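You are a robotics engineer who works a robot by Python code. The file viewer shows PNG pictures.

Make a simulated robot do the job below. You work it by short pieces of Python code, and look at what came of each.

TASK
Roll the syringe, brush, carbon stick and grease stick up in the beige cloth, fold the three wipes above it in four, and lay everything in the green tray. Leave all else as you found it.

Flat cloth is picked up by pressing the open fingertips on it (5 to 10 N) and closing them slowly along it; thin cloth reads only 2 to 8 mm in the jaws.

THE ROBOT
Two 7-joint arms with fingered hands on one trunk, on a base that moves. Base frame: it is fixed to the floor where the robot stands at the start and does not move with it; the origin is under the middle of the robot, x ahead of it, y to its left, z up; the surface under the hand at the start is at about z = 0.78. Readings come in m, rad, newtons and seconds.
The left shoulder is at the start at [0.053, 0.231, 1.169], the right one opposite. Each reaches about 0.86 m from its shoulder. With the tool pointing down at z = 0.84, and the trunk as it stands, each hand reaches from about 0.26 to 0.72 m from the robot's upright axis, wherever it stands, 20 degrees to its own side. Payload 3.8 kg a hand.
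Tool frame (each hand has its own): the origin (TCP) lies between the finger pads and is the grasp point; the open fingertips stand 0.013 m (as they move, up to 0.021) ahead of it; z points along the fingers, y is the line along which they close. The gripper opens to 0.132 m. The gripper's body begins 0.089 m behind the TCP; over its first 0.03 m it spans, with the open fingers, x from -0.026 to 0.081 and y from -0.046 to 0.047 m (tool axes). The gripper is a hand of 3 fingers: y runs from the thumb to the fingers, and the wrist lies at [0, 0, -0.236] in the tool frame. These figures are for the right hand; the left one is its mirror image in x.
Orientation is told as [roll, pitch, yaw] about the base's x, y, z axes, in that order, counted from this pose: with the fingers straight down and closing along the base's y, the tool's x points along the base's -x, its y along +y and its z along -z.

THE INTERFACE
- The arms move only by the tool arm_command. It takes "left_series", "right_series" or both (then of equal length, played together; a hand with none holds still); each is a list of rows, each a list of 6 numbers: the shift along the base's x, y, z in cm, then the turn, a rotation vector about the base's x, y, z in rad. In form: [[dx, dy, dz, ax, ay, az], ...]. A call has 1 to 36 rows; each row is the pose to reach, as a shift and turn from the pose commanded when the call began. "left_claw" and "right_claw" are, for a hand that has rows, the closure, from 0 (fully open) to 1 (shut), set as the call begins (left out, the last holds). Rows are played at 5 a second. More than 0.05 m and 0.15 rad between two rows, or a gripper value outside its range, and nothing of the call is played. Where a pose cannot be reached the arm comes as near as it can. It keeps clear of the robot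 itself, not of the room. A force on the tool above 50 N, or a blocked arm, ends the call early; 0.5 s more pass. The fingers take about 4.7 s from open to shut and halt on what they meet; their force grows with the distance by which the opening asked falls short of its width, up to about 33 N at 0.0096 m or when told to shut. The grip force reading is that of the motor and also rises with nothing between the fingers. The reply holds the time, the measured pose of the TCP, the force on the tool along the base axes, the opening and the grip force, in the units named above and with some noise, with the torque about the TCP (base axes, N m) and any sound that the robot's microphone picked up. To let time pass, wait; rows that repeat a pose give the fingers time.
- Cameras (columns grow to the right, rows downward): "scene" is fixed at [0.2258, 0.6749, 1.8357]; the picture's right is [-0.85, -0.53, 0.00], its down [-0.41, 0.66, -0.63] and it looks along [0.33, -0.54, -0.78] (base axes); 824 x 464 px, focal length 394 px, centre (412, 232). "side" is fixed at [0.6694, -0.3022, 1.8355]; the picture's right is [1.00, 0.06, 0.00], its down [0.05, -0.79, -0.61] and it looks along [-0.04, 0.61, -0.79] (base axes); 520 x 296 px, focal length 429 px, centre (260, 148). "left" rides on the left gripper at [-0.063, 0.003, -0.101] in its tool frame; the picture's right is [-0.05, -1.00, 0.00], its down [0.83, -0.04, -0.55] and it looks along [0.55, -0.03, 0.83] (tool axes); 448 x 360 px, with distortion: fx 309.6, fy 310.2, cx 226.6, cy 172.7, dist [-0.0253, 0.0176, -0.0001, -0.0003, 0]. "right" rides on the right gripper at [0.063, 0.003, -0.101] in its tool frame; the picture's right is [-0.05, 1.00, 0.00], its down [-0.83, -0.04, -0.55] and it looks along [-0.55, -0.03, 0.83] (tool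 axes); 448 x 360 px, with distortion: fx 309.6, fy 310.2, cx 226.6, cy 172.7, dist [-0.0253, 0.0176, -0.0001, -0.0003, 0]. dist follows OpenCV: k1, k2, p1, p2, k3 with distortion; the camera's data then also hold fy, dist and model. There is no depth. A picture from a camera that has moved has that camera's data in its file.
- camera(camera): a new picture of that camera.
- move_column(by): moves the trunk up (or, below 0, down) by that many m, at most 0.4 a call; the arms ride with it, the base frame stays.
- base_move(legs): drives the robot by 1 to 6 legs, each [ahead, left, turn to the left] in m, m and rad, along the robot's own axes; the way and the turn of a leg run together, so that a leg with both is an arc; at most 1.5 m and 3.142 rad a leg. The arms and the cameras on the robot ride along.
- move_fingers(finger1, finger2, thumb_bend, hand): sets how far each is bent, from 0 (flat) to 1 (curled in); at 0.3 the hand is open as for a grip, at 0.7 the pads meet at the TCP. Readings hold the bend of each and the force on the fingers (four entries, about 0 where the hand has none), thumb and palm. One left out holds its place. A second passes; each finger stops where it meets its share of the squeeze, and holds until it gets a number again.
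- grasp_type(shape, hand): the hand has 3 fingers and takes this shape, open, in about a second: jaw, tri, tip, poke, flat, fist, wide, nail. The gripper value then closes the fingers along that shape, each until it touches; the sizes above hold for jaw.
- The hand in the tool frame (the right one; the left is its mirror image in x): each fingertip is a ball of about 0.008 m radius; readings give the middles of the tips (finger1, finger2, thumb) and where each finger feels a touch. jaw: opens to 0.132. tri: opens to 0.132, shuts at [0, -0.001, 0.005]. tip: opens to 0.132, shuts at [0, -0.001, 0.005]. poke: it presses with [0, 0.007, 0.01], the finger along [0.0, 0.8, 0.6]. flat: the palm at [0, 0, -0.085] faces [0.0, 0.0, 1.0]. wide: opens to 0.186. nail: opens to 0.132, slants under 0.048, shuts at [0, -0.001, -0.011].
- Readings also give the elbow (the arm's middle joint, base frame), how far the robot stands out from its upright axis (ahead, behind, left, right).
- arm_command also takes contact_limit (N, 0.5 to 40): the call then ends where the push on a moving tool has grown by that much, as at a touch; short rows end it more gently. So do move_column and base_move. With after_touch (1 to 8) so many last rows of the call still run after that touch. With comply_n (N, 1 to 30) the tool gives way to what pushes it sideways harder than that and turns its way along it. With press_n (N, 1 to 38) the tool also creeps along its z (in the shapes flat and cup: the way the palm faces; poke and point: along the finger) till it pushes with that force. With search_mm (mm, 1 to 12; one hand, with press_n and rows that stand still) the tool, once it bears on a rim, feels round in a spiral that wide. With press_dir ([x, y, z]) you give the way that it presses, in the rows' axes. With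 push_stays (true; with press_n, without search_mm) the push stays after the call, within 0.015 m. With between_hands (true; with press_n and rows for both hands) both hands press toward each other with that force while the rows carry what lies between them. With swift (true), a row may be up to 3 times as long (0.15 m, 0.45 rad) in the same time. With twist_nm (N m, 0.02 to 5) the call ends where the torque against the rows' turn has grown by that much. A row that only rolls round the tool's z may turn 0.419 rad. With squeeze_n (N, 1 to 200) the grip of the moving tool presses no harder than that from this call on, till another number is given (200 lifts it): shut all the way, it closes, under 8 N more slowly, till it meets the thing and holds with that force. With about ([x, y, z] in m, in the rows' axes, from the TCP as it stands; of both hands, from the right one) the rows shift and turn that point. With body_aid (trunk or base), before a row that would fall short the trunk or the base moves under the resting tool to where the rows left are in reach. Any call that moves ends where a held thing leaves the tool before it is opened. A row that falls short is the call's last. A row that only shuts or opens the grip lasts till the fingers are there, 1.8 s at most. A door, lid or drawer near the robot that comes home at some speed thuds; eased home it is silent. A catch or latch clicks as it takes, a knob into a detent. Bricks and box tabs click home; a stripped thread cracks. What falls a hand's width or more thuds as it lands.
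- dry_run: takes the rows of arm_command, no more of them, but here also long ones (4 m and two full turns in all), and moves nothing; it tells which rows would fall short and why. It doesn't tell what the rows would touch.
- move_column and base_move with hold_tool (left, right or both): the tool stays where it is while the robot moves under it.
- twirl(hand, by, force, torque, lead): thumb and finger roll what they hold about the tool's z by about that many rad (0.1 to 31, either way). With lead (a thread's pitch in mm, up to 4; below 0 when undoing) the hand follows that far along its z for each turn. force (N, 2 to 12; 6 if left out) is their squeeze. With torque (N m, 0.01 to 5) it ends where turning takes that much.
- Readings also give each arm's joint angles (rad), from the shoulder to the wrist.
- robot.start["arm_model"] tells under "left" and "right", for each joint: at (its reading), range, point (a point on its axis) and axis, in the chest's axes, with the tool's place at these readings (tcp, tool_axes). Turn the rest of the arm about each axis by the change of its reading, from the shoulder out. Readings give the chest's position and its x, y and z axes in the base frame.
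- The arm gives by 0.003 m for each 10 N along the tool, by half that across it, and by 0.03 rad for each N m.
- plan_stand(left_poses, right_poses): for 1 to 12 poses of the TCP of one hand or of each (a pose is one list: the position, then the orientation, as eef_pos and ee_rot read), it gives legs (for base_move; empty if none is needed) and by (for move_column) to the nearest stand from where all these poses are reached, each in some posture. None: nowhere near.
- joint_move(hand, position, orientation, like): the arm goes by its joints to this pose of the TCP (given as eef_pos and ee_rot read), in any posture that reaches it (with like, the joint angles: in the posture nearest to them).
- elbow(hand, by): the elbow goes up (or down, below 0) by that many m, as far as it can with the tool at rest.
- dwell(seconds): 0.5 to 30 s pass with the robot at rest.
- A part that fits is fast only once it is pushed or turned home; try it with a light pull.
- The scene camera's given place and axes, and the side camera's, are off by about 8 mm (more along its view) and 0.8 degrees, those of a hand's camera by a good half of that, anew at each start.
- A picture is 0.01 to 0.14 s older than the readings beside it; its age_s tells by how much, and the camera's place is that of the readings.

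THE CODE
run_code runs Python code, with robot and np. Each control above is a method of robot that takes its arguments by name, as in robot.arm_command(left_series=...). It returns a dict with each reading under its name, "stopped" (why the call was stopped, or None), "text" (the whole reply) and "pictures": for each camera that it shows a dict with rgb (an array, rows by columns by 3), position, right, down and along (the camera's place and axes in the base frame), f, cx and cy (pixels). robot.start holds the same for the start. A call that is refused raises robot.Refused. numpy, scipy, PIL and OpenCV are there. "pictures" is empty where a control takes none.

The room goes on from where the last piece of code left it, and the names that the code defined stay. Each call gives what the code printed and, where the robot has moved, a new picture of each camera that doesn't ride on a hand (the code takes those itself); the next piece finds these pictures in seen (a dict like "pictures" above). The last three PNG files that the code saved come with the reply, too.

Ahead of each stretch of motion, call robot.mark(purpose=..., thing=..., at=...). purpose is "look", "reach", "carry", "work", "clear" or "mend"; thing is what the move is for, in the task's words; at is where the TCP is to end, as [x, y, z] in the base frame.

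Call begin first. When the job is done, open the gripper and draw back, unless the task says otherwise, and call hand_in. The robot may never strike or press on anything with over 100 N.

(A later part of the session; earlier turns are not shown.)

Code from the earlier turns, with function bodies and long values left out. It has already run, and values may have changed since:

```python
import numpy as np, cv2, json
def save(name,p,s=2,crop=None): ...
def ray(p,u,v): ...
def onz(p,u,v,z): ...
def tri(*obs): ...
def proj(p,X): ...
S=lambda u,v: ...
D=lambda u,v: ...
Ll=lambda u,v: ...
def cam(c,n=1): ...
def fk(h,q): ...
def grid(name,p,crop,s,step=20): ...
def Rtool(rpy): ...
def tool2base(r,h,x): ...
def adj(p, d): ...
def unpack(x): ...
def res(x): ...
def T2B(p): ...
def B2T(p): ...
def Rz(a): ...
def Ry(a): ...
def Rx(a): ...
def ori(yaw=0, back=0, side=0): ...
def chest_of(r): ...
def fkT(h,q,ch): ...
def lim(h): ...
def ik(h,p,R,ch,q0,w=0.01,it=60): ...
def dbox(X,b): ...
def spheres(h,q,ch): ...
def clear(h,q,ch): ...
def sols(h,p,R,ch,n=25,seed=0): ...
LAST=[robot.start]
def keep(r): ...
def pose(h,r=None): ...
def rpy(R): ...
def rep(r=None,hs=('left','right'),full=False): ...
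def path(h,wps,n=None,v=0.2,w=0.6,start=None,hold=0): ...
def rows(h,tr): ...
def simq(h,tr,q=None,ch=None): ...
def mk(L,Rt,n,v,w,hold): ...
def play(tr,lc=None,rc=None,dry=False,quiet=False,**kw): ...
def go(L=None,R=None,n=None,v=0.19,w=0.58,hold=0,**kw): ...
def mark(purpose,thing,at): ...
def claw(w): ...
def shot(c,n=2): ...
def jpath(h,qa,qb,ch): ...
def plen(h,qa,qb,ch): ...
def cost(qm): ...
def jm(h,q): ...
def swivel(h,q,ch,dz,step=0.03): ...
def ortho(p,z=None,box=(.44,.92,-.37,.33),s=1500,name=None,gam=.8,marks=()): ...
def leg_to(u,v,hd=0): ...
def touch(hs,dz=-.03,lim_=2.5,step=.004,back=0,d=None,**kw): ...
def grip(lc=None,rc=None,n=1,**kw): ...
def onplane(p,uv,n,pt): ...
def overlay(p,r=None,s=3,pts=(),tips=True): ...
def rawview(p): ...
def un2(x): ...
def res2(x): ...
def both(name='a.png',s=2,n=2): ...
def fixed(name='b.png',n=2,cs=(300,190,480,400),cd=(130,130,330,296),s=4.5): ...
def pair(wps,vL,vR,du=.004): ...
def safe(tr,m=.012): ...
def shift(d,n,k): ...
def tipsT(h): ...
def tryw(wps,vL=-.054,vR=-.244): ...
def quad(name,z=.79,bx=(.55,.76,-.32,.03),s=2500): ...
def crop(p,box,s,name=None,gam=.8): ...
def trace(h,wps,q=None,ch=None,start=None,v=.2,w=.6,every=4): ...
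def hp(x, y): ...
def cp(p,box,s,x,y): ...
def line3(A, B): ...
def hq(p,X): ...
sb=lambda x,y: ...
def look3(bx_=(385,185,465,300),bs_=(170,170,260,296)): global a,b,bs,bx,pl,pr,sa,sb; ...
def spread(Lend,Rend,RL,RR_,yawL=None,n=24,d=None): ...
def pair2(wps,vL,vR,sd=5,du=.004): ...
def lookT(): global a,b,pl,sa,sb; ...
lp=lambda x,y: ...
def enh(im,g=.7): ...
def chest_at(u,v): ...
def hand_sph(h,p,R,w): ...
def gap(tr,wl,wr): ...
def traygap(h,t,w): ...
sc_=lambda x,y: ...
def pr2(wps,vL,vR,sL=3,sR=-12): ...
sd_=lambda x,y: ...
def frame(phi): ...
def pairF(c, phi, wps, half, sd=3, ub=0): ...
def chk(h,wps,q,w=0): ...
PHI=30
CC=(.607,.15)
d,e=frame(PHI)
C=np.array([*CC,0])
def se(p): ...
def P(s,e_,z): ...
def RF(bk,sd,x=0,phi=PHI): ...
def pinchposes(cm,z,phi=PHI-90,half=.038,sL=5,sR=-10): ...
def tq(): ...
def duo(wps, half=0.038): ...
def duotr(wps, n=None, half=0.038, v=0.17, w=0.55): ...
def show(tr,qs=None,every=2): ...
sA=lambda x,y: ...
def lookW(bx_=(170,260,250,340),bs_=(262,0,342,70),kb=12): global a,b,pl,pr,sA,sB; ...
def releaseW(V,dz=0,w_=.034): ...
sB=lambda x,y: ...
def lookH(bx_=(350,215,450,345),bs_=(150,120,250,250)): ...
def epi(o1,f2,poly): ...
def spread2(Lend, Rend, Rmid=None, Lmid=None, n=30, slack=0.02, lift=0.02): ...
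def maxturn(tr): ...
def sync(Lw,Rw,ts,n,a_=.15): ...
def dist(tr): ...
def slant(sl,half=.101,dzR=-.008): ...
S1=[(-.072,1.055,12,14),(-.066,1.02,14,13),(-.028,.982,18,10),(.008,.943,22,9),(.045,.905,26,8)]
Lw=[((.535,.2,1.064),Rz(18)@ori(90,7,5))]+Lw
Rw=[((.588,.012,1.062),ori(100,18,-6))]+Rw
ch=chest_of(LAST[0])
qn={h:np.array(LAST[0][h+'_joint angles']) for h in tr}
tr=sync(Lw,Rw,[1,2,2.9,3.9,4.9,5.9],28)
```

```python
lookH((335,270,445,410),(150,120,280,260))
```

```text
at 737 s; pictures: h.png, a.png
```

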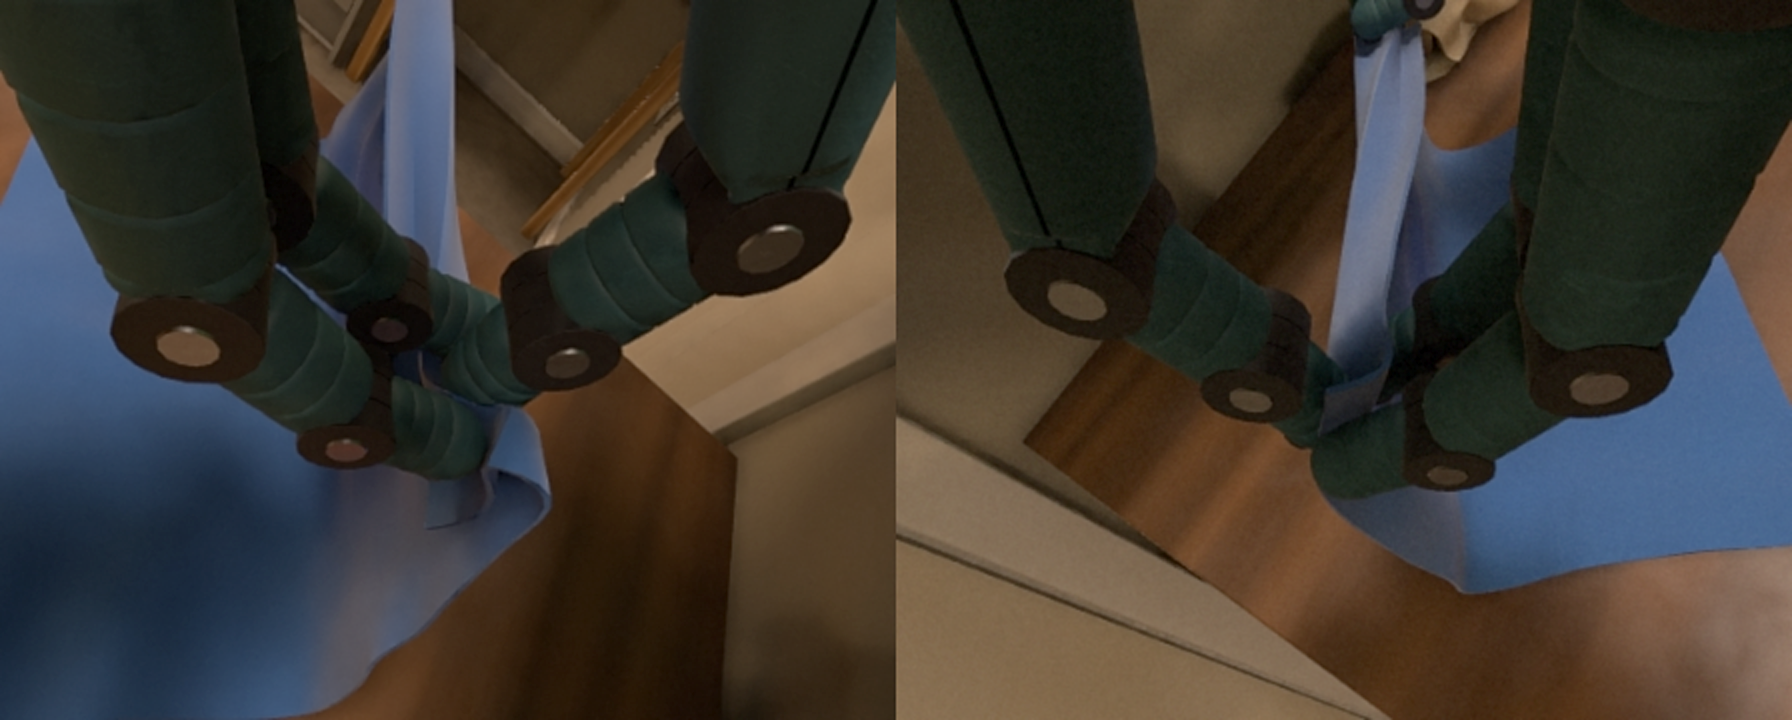

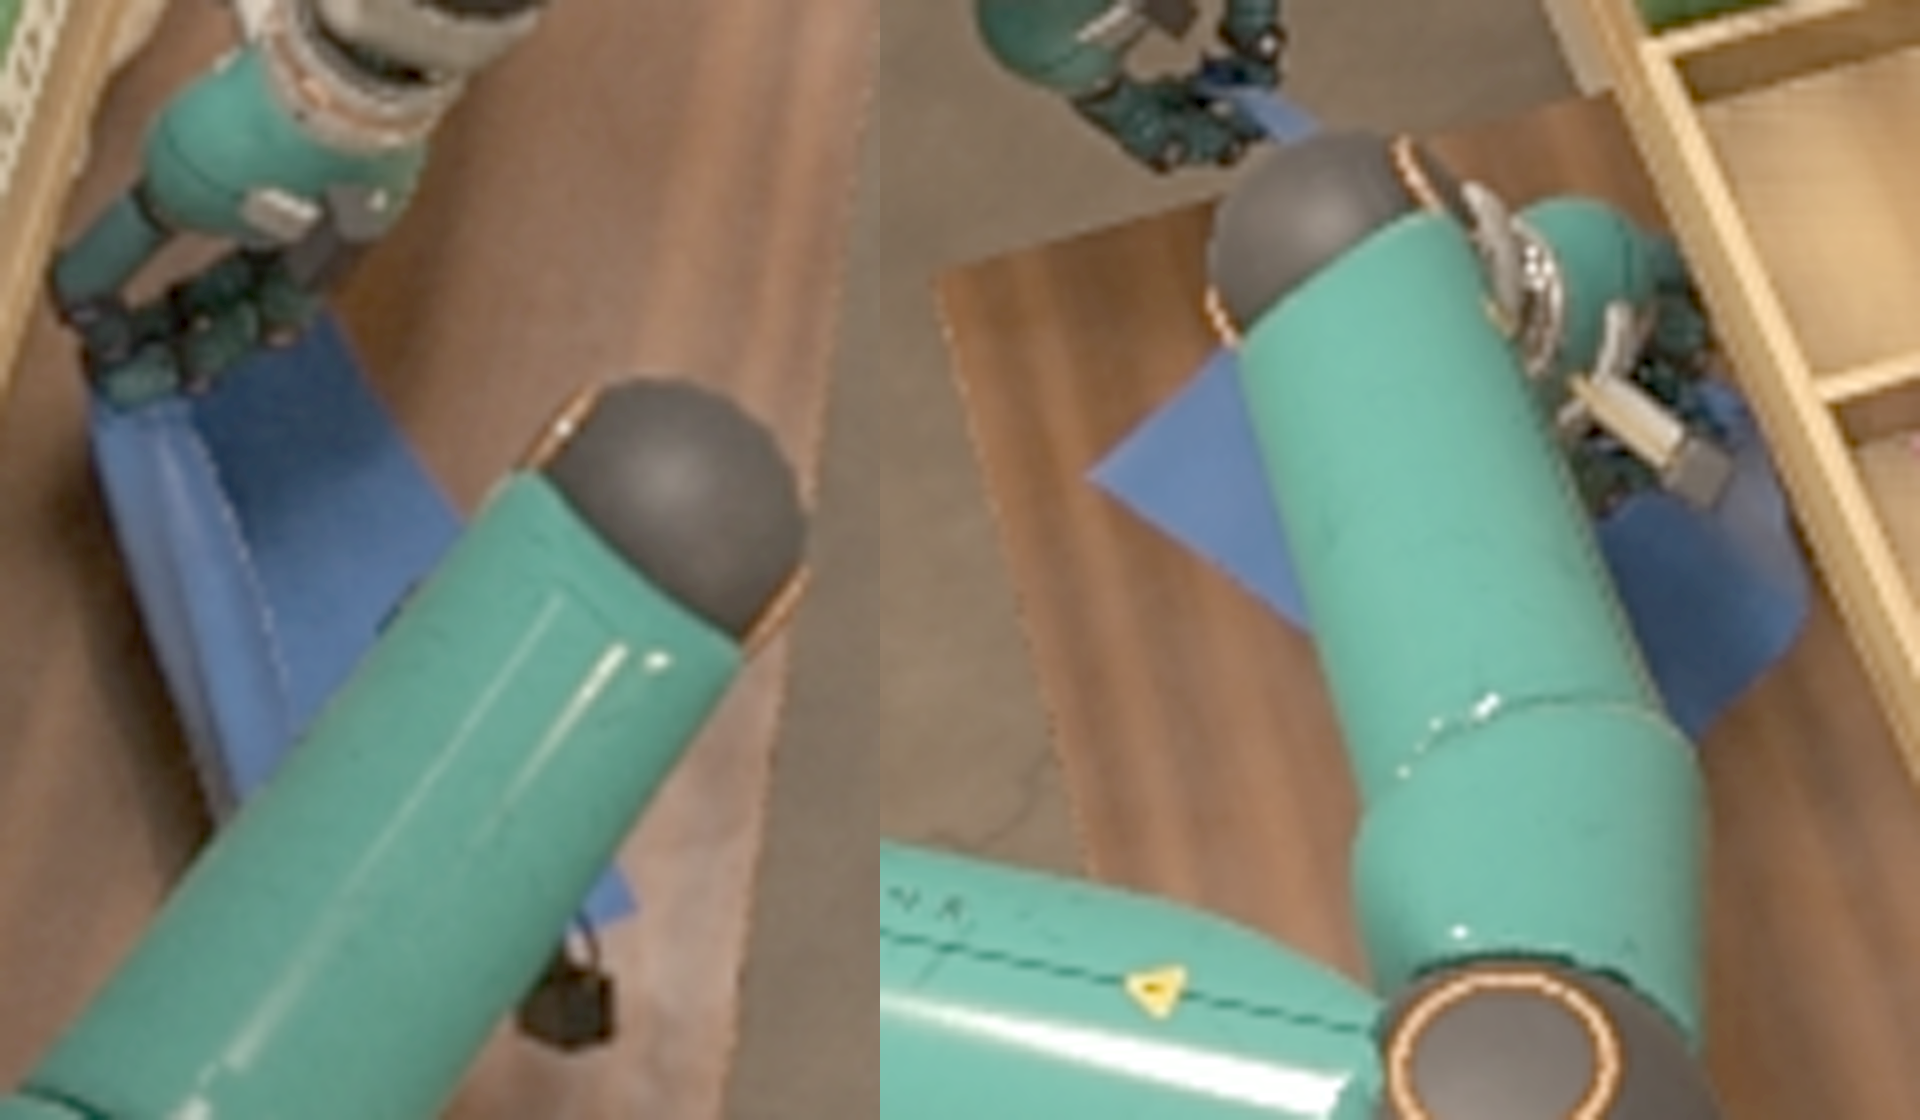

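```python
for n_,o in [('L sB',sB(1087,475)),('L sA',sA(637,908)),('R sA',sA(325,308)),('edge',sA(462,520)),('edge',sB(1310,632)),('L fold',hp(1465,595)),('L side',hp(1790,547)),('R fold',hp(368,678)),('R side',hp(275,719)),('R side sB',sB(1700,735)),('R fold sB',sB(1808,612))]:
    p=onz(*o,.785);print(n_,p.round(4),se(p))
print(se(pose('left')[0]),se(pose('right')[0]))
```

```text
L sB [0.5081 0.1936 0.785 ] [-0.0638  0.0872]
L sA [0.5089 0.1973 0.785 ] [-0.0614  0.09  ]
R sA [0.6584 0.002  0.785 ] [-0.0295 -0.1539]
edge [0.5919 0.0751 0.785 ] [-0.0505 -0.0574]
edge [0.5671 0.1017 0.785 ] [-0.0587 -0.0219]
L fold [0.603  0.2617 0.785 ] [0.0524 0.0987]
L side [0.5235 0.2061 0.785 ] [-0.0442  0.0903]
R fold [0.7488 0.0683 0.785 ] [ 0.082  -0.1417]
R side [0.7291 0.0437 0.785 ] [ 0.0526 -0.1531]
R side sB [0.6833 0.0157 0.785 ] [-0.0011 -0.1544]
R fold sB [0.7359 0.0495 0.785 ] [ 0.0613 -0.1515]
[0.0445 0.0958] [ 0.045  -0.1028]
at 737 s; pictures: none, as the robot has not moved
```

```python
Lw=[(P(.04,.087,.892),RF(25,3,phi=33)),(P(.015,.08,.866),RF(24,3,phi=35)),(P(-.015,.076,.834),RF(22,3,phi=36)),(P(-.04,.075,.807),RF(20,3,phi=37))]
Rw=[(P(.064,-.11,.883),RF(26,-3,8,phi=33)),(P(.045,-.116,.861),RF(23,-3,5,phi=35)),(P(.016,-.119,.833),RF(17,-3,2,phi=36)),(P(-.01,-.119,.809),RF(11,-3,0,phi=37))]
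tr=sync(Lw,Rw,[.8,1.8,2.9,4],15);print(dist(tr),traygap('right',tr['right'],0))
if safe(tr):
    mark('work','blue wipe',Rw[-1][0]);play(tr)
```

```text
[0.199 0.2   0.2   0.198 0.197 0.198 0.198 0.198 0.198 0.198 0.197 0.197 0.197 0.196 0.196] 0.032
  sim left 15 (array([ 1.73,  0.51, -1.63,  2.26,  1.09, -1.67, -0.31]), array([0.6 , 0.41, 1.1 ]), (0.048, 'shelf'), np.float64(0.0002))
  sim right 15 (array([ 1.67,  1.04, -1.57,  2.04,  1.32, -1.06, -2.36]), array([ 0.55, -0.26,  1.14]), (0.025, 'shelf'), np.float64(0.0001))
t 740.0 stopped None 
  left [0.5347 0.1957 0.806 ] z [ 0.31  0.16 -0.94] y [-0.74 -0.58 -0.34] F [ 0.5 -1.1  0.1] w 0.0 gf 19.5 ff [0.0, 0.0, 0.0, 0.0, 0.1, 0.1] 
     q [ 1.73  0.51 -1.63  2.26  1.08 -1.68 -0.32] elb [0.6  0.41 1.1 ] (0.052, 'shelf')
  right [0.6586 0.0405 0.8082] z [ 0.13  0.15 -0.98] y [-0.79 -0.58 -0.19] F [-0.2  1.4 -0.5] w 0.0 gf 20.2 ff [0.0, 0.0, 0.0, 0.0, 0.1, 0.0] 
     q [ 1.68  1.04 -1.58  2.04  1.31 -1.06 -2.35] elb [ 0.55 -0.26  1.14] (0.031, 'shelf')
  >> left joints allow a turn about the tool's z of: [2.967, -3.491] | right joints allow a turn about the tool's z of: [5.76, -0.698]
at 740 s; pictures: scene, side
```

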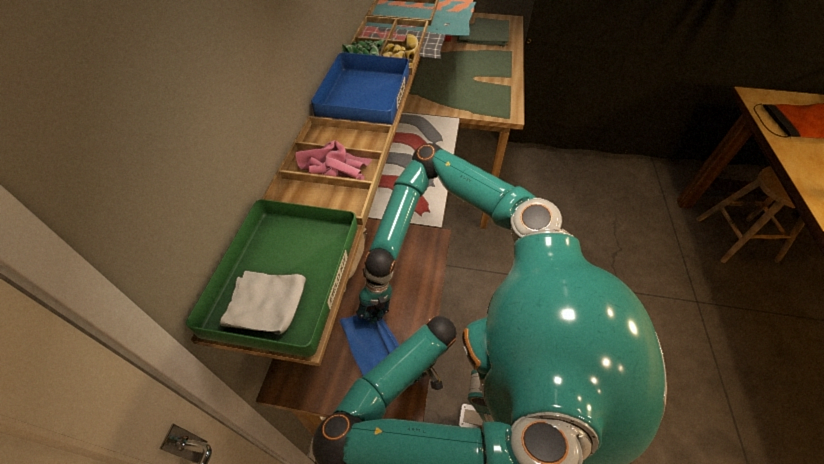

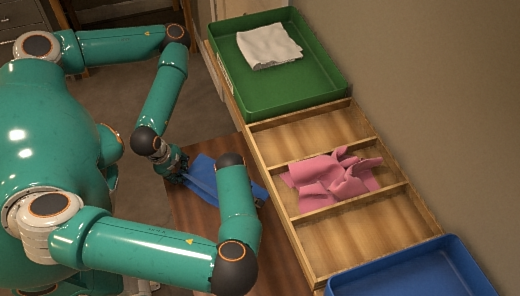

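```python
lookH((325,280,435,410),(150,120,280,250))
```

```text
at 740 s; pictures: h.png, a.png
```

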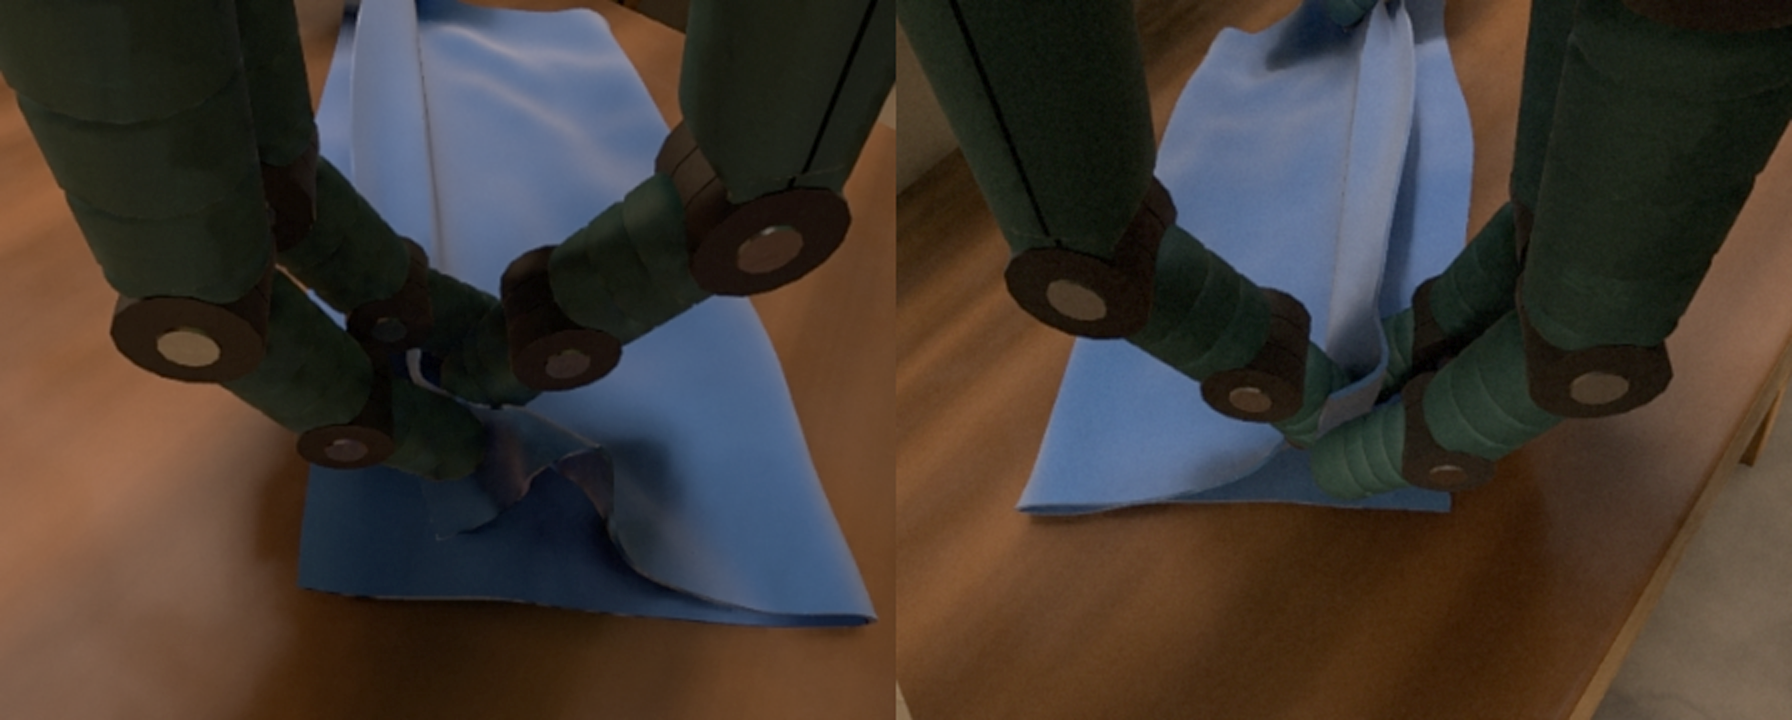

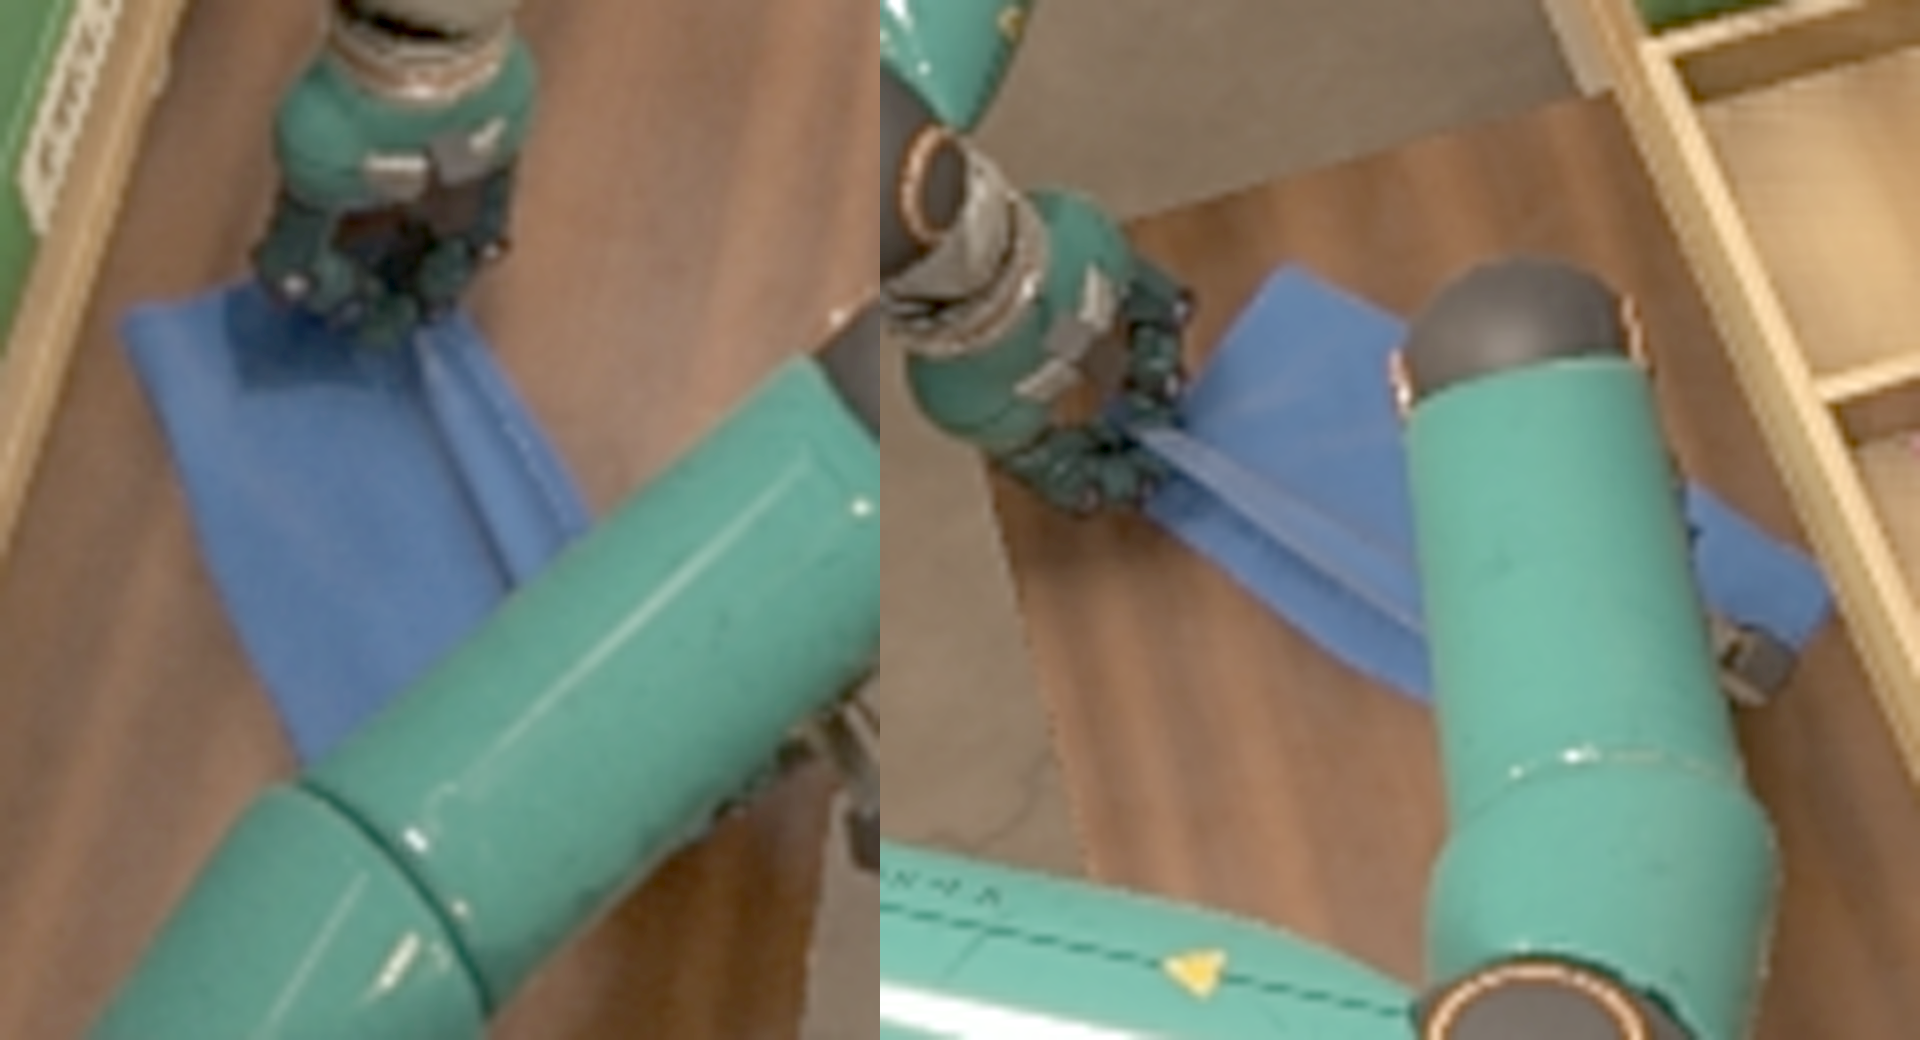

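```python
def setframe(c,phi):
    global C,d,e,PHI
    PHI=phi;d,e=frame(phi);C=np.array([c[0],c[1],0.])
setframe(CC,37)
for n_,o,z in [('R cor',hp(299,585),.784),('R fold',hp(876,620),.786),('R top cor',hp(437,540),.795),('L cor',hp(1450,511),.784),('L fold',hp(1018,509),.786),('top mid L',hp(1413,130),.80),('bot mid L',hp(1473,150),.784),('fold mid L',hp(1158,160),.786),('bot mid R',hp(315,120),.784),('fold mid R',hp(752,300),.786)]:
    p=onz(*o,z);print(n_,p.round(4),se(p))
print(se(pose('left')[0]),se(pose('right')[0]))
```

```text
R cor [ 0.6543 -0.0033  0.784 ] [-0.0545 -0.1509]
R fold [0.757  0.0614 0.786 ] [ 0.0664 -0.161 ]
R top cor [0.6711 0.015  0.795 ] [-0.03   -0.1464]
L cor [0.5102 0.1976 0.784 ] [-0.0487  0.0963]
L fold [0.6082 0.2604 0.786 ] [0.0674 0.0874]
top mid L [0.5814 0.1099 0.8   ] [-0.0446 -0.0166]
bot mid L [0.5733 0.0956 0.784 ] [-0.0597 -0.0231]
fold mid L [0.7046 0.1356 0.786 ] [ 0.0693 -0.0703]
bot mid R [0.561  0.1144 0.784 ] [-0.0581 -0.0007]
fold mid R [0.7077 0.1406 0.786 ] [ 0.0748 -0.0681]
[-0.0302  0.08  ] [-0.0247 -0.1185]
at 740 s; pictures: none, as the robot has not moved
```

```python
L1=[(P(-.035,.08,.809),RF(20,3,phi=37)),(P(-.042,.083,.816),RF(19,3,phi=37)),(P(-.042,.085,.834),RF(16,3,phi=37))]
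R1=[(P(-.035,-.119,.809),RF(11,-3,phi=37)),(P(-.041,-.121,.816),RF(11,-3,phi=37)),(P(-.041,-.122,.834),RF(12,-3,phi=37))]
tr=sync(L1,R1,[.9,2,3.3],10)
if safe(tr):
    mark('clear','blue wipe',R1[-1][0]);play(tr,lc=claw(.054),rc=claw(.054))
```

```text
sim left 10 (array([ 1.75,  0.56, -1.54,  2.32,  1.18, -1.66, -0.33]), array([0.6 , 0.42, 1.11]), (0.048, 'shelf'), np.float64(0.0001))
  sim right 10 (array([ 1.71,  1.13, -1.56,  2.13,  1.35, -1.06, -2.35]), array([ 0.53, -0.28,  1.16]), (0.031, 'shelf'), np.float64(0.0001))
t 742.3 stopped None 
  left [0.5216 0.1934 0.8342] z [ 0.25  0.13 -0.96] y [-0.76 -0.59 -0.28] F [-0.6  0.3 -0.3] w 0.0539 gf 0.0 ff [0.1, 0.0, 0.2, 0.0, 0.0, 0.0] 
     q [ 1.75  0.56 -1.54  2.32  1.18 -1.67 -0.32] elb [0.6  0.42 1.11] (0.052, 'shelf')
  right [0.648  0.0279 0.8336] z [ 0.13  0.16 -0.98] y [-0.79 -0.58 -0.2 ] F [ 0.9 -0.2 -0.5] w 0.0539 gf 0.0 ff [0.0, 0.1, 0.1, 0.0, 0.1, 0.0] 
     q [ 1.7   1.13 -1.56  2.12  1.36 -1.08 -2.36] elb [ 0.53 -0.28  1.16] (0.03, 'shelf')
  >> left joints allow a turn about the tool's z of: [2.793, -3.491] | right joints allow a turn about the tool's z of: [5.411, -0.698]
at 742 s; pictures: scene, side
```

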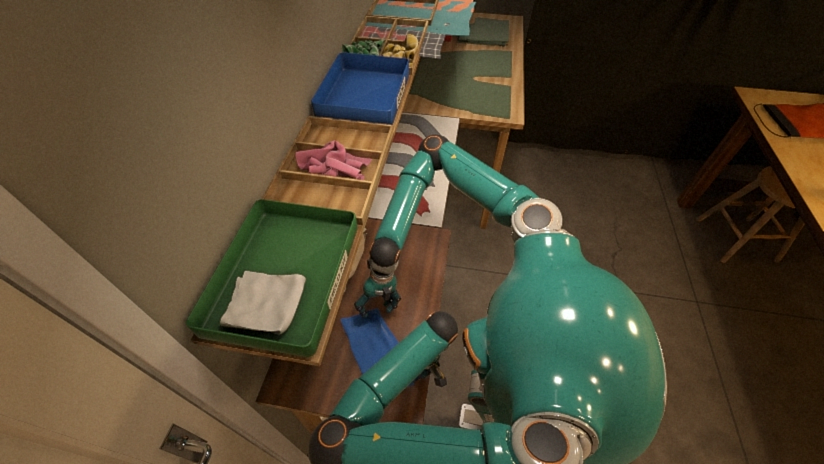

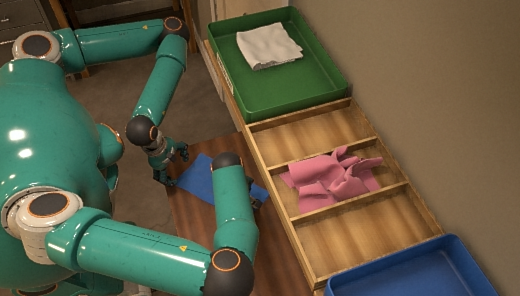

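```python
lookH((325,280,435,410),(150,120,280,250))
```

```text
at 742 s; pictures: h.png, a.png
```

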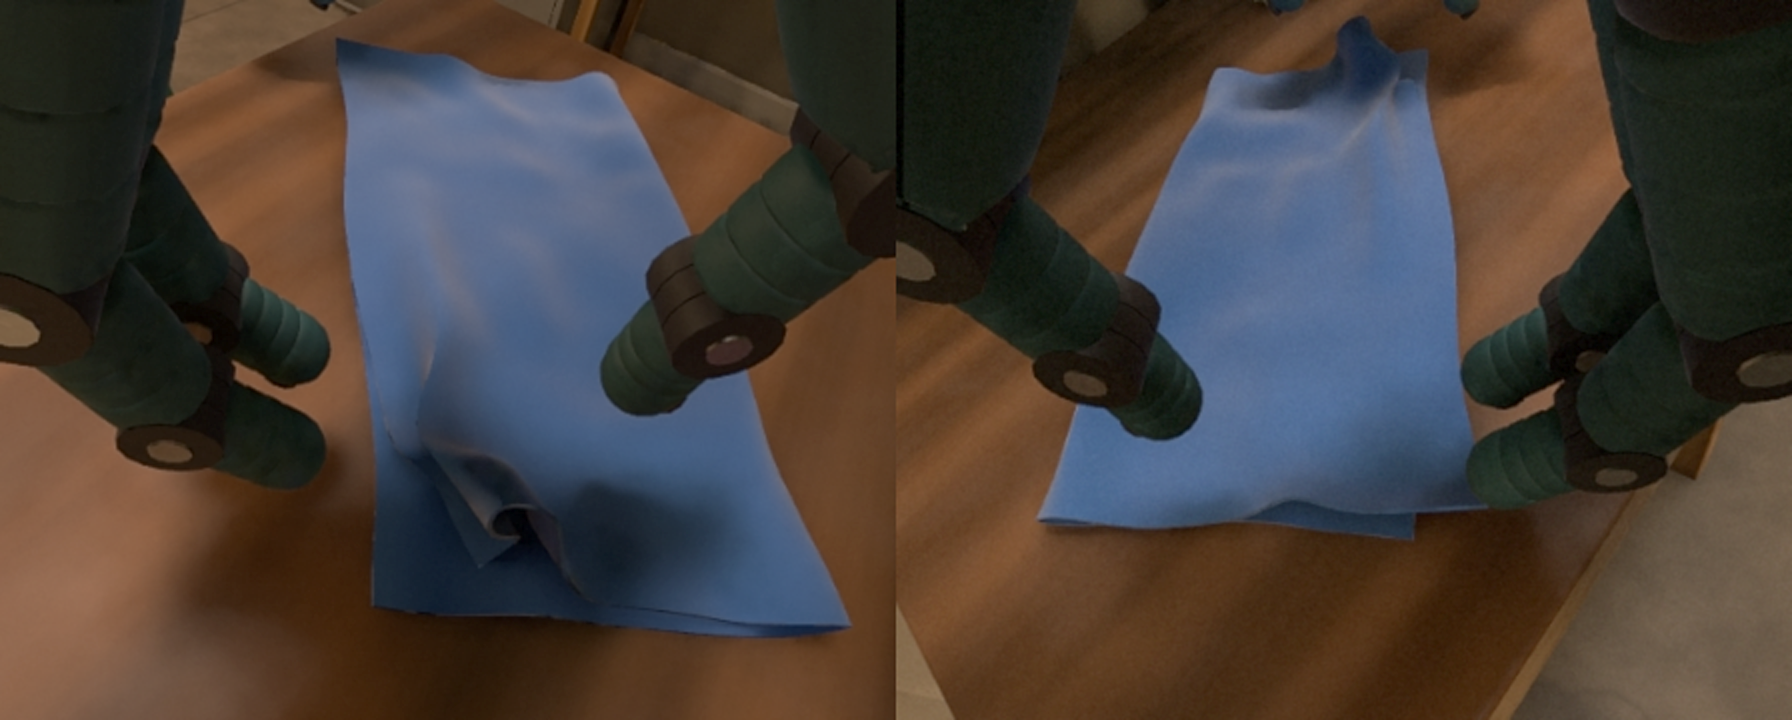

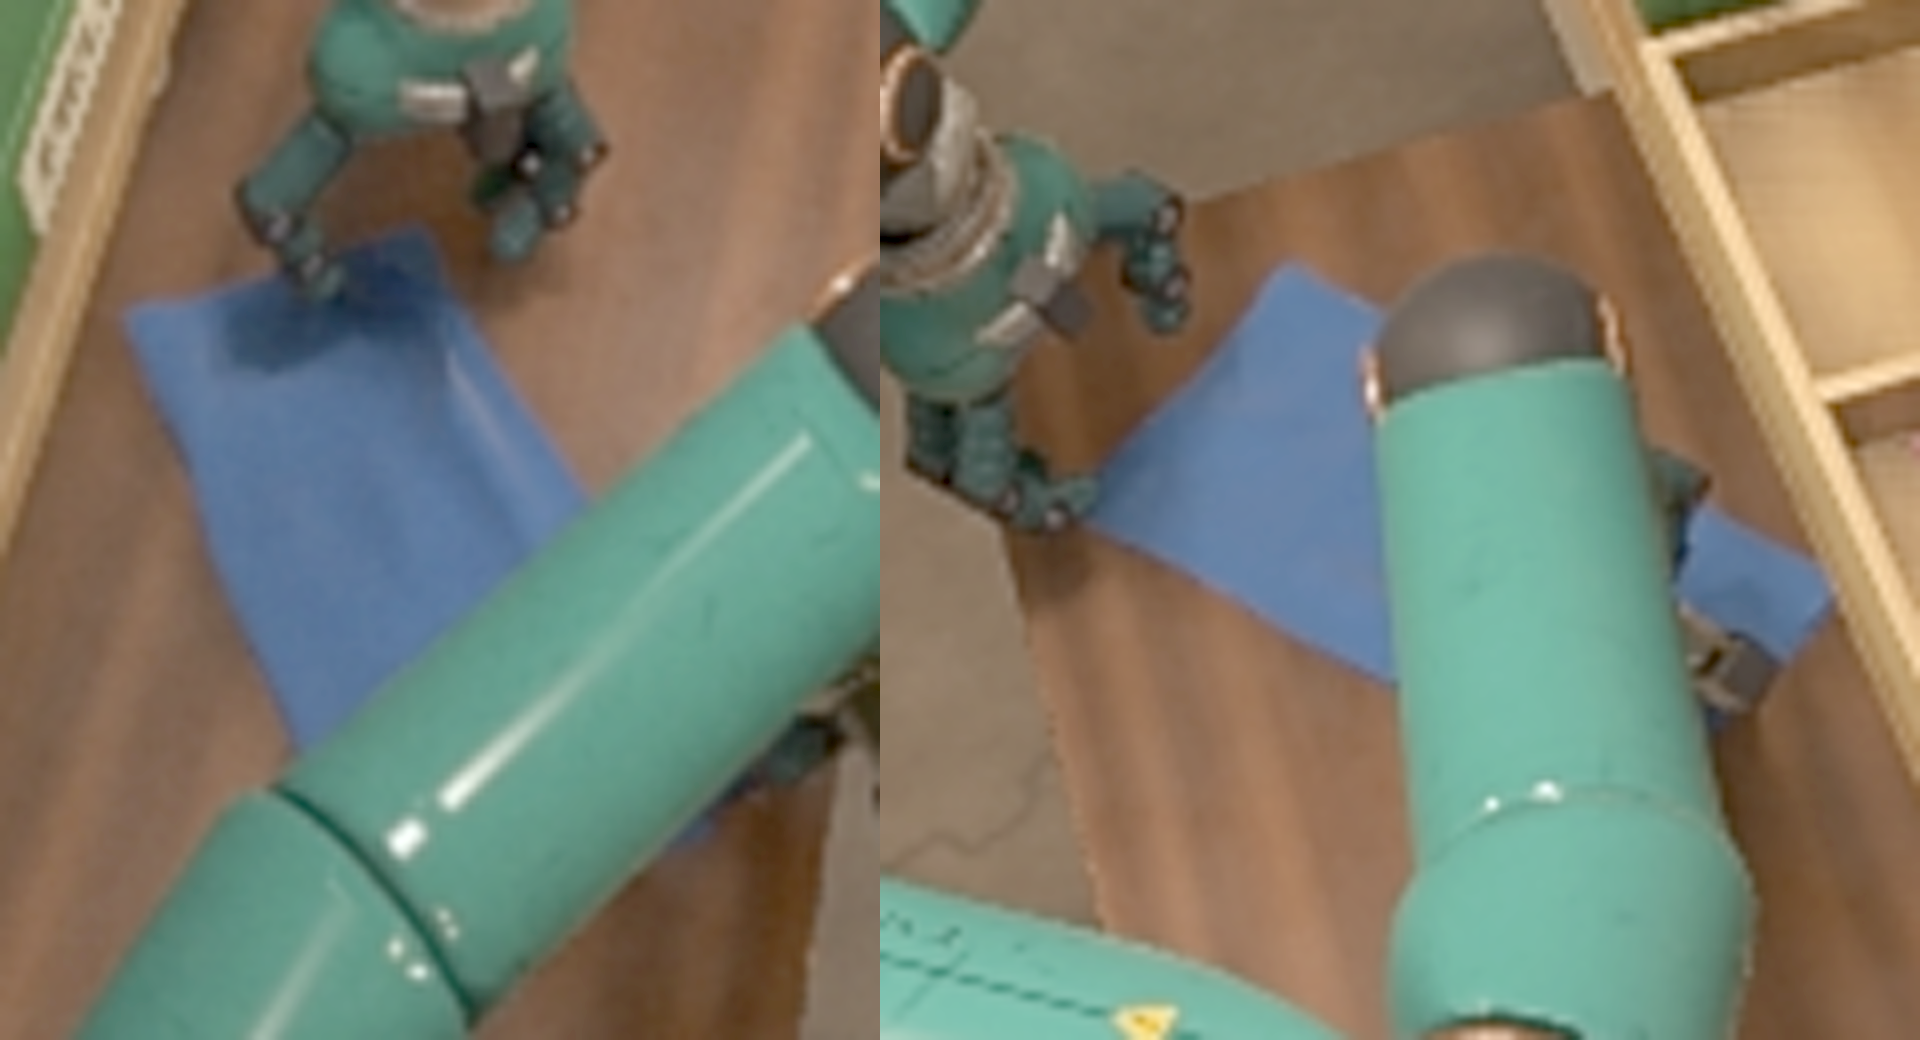

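```python
for n_,o,z in [('R cor',hp(372,604),.784),('R fold',hp(851,627),.786),('L cor',hp(1414,540),.784),('L fold',hp(1038,520),.786),('near L',hp(1452,220),.786),('fold L',hp(1137,230),.786),('near R',hp(345,210),.786),('fold R',hp(680,210),.786)]:
    p=onz(*o,z);print(n_,p.round(4),se(p))
cm=P(.006,-.032,0);PP=PHI-90
def pinchposes(cm,z,phi,half=.038,sL=5,sR=-10,bL=0,bR=0):
    d_,e_=frame(phi);c=np.array([cm[0],cm[1],z])
    return (c+half*e_,Rz(phi)@ori(90,bL,sL)),(c-half*e_,Rz(phi)@ori(90,bR,sR))
m=pinchposes(cm,.826,PHI-42,.066,5,-7);f1=pinchposes(cm,.814,PP+6,.04,bL=-1.2,bR=-2.9);f2=pinchposes(cm,.801,PP,bL=-1.2,bR=-2.9)
tr=sync([m[0],f1[0],f2[0]],[m[1],f1[1],f2[1]],[1,1.9,2.25],20);print(gap(tr,.054,.054),maxturn(tr));show(tr,every=3)
ch=chest_of(LAST[0]);qn={h:np.array(LAST[0][h+'_joint angles']) for h in tr}
qs={'left':swivel('left',qn['left'],ch,-.04),'right':swivel('right',qn['right'],ch,-.1)};show(tr,qs,every=0)
```

```text
R cor [ 0.6544 -0.0032  0.784 ] [-0.0543 -0.1508]
R fold [0.7577 0.0632 0.786 ] [ 0.0681 -0.16  ]
L cor [0.5097 0.1976 0.784 ] [-0.0491  0.0965]
L fold [0.608  0.2604 0.786 ] [0.0672 0.0876]
near L [0.5688 0.0978 0.786 ] [-0.062  -0.0187]
fold L [0.6945 0.157  0.786 ] [ 0.0742 -0.0471]
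near R [0.5679 0.098  0.786 ] [-0.0626 -0.018 ]
fold R [0.6636 0.1988 0.786 ] [0.0746 0.005 ]
(np.float64(0.015), 19) 0.1081097678586058
left 0 [0.525 0.193 0.834] [ 1.75  0.57 -1.54  2.32  1.18 -1.66 -0.35] [0.6  0.43 1.11] (0.052, 'shelf') 0.0001
left 3 [0.572 0.194 0.832] [ 1.75  0.71 -1.52  2.22  1.21 -1.47 -0.81] [0.59 0.47 1.13] (0.052, 'shelf') 0.0
left 6 [0.619 0.194 0.829] [ 1.73  0.8  -1.5   2.03  1.36 -1.3  -1.38] [0.59 0.5  1.13] (0.028, 'shelf') 0.0
left 9 [0.642 0.192 0.825] [ 1.72  0.8  -1.48  1.88  1.5  -1.26 -1.87] [0.59 0.5  1.13] (0.01, 'shelf') 0.0
left 12 [0.655 0.172 0.82 ] [ 1.74  0.71 -1.48  1.75  1.55 -1.28 -2.25] [0.59 0.47 1.13] (0.002, 'shelf') 0.0
left 15 [0.66  0.155 0.814] [ 1.74  0.63 -1.49  1.64  1.58 -1.31 -2.59] [0.6  0.44 1.12] (0.002, 'shelf') 0.0002
left 18 [0.661 0.151 0.802] [ 1.73  0.6  -1.5   1.61  1.57 -1.3  -2.69] [0.6  0.44 1.11] (0.007, 'shelf') 0.0
left worst (0.0, 'shelf')
right 0 [0.648 0.029 0.833] [ 1.71  1.12 -1.55  2.12  1.36 -1.08 -2.34] [ 0.54 -0.28  1.16] (0.029, 'shelf') 0.0
right 3 [0.641 0.038 0.832] [ 1.71  1.08 -1.54  2.1   1.38 -1.12 -2.1 ] [ 0.54 -0.27  1.16] (0.028, 'shelf') 0.0
right 6 [0.632 0.052 0.829] [ 1.7   1.02 -1.52  2.07  1.43 -1.16 -1.81] [ 0.55 -0.26  1.15] (0.025, 'shelf') 0.0
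right 9 [0.622 0.068 0.825] [ 1.69  0.98 -1.51  2.07  1.43 -1.17 -1.48] [ 0.56 -0.24  1.14] (0.027, 'shelf') 0.0
right 12 [0.609 0.087 0.82 ] [ 1.67  0.93 -1.5   2.12  1.34 -1.18 -1.05] [ 0.56 -0.24  1.13] (0.034, 'shelf') 0.0
right 15 [0.602 0.101 0.814] [ 1.64  0.89 -1.48  2.15  1.24 -1.2  -0.66] [ 0.57 -0.23  1.12] (0.033, 'shelf') 0.0
right 18 [0.601 0.105 0.802] [ 1.61  0.86 -1.49  2.14  1.19 -1.22 -0.54] [ 0.57 -0.22  1.11] (0.034, 'shelf') 0.0
right worst (0.024, 'shelf')
left worst (0.011, 'shelf')
right worst (0.036, 'shelf')
at 742 s; pictures: none, as the robot has not moved
```

```python
def to_pinch(cm,half=.04,dE=-.09):
    PP=PHI-90
    m=pinchposes(cm,.826,PHI-38,.068,5,-7)
    tr=sync([m[0]],[m[1]],[1],9,a_=.3)
    if not(safe(tr) and gap(tr,.054,.054)[0]>.01 and maxturn(tr)<.149): print('stop1',maxturn(tr));return
    play(tr,quiet=True);rep(keep(robot.elbow(hand='left',by=dE)),('left',))
    f1=pinchposes(cm,.814,PP+5,half+.002,bL=-1.2,bR=-2.9);f2=pinchposes(cm,.801,PP,half,bL=-1.2,bR=-2.9)
    tr=sync([f1[0],f2[0]],[f1[1],f2[1]],[1,1.3],11,a_=.2);print(gap(tr,.054,.054),maxturn(tr))
    if not(safe(tr) and gap(tr,.054,.054)[0]>.008 and maxturn(tr)<.149): print('stop2');return
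    play(tr)
mark('reach','blue wipe',pinchposes(cm,.797,PHI-90)[1][0]);to_pinch(cm)
lookH((325,280,435,410),(150,120,280,250))
for h in('left','right'): print(h,[ (se(t).tolist(),round(float(t[2]),4)) for t in tipsT(h)])
```

```text
sim left 9 (array([ 1.72,  0.82, -1.48,  1.94,  1.47, -1.26, -1.66]), array([0.58, 0.5 , 1.13]), (0.016, 'shelf'), np.float64(0.0001))
  sim right 9 (array([ 1.7 ,  0.99, -1.52,  2.03,  1.48, -1.17, -1.71]), array([ 0.56, -0.25,  1.14]), (0.021, 'shelf'), np.float64(0.0002))
t 745.6 stopped None 
  left [0.633  0.1958 0.8259] z [-0.   -0.08 -1.  ] y [-1.    0.01  0.  ] F [-0.5  0.2  0. ] w 0.0539 gf 0.0 ff [0.0, 0.0, 0.0, 0.0, 0.0, 0.0] 
     q [ 1.41  0.73 -1.1   1.92  1.3  -1.58 -1.72] elb [0.57 0.51 1.04] (0.033, 'shelf')
(np.float64(0.019), 10) 0.12191850153380762
  sim left 11 (array([ 1.52,  0.56, -1.21,  1.6 ,  1.37, -1.54, -2.73]), array([0.59, 0.44, 1.05]), (0.03, 'shelf'), np.float64(0.0002))
  sim right 11 (array([ 1.62,  0.86, -1.5 ,  2.14,  1.19, -1.21, -0.53]), array([ 0.57, -0.22,  1.11]), (0.026, 'shelf'), np.float64(0.0001))
t 748.2 stopped None 
  left [0.6627 0.1521 0.8015] z [-0.08 -0.04 -1.  ] y [-0.6   0.8   0.02] F [-0.1  0.1  0.4] w 0.0539 gf 0.0 ff [0.1, 0.0, 0.0, 0.1, 0.0, 0.1] 
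     q [ 1.51  0.56 -1.2   1.6   1.37 -1.54 -2.74] elb [0.59 0.44 1.05] (0.043, 'shelf')
  right [0.5994 0.1044 0.8017] z [ 0.11  0.15 -0.98] y [-0.61  0.79  0.05] F [ 0.7 -0.1 -0.3] w 0.0539 gf 0.0 ff [0.0, 0.0, 0.2, 0.1, 0.0, 0.1] 
     q [ 1.61  0.86 -1.5   2.14  1.19 -1.21 -0.52] elb [ 0.57 -0.22  1.11] (0.035, 'shelf')
  >> left joints allow a turn about the tool's z of: [0.175, -5.934] | right joints allow a turn about the tool's z of: [4.014, -2.618]
left [([0.057, 0.0025], 0.7959), ([0.0332, 0.0025], 0.799), ([0.045, -0.0685], 0.7972)]
right [([-0.0447, 0.0037], 0.7957), ([-0.0211, 0.0034], 0.8002), ([-0.0333, -0.0673], 0.7959)]
at 748 s; pictures: scene, side, h.png, a.png
```

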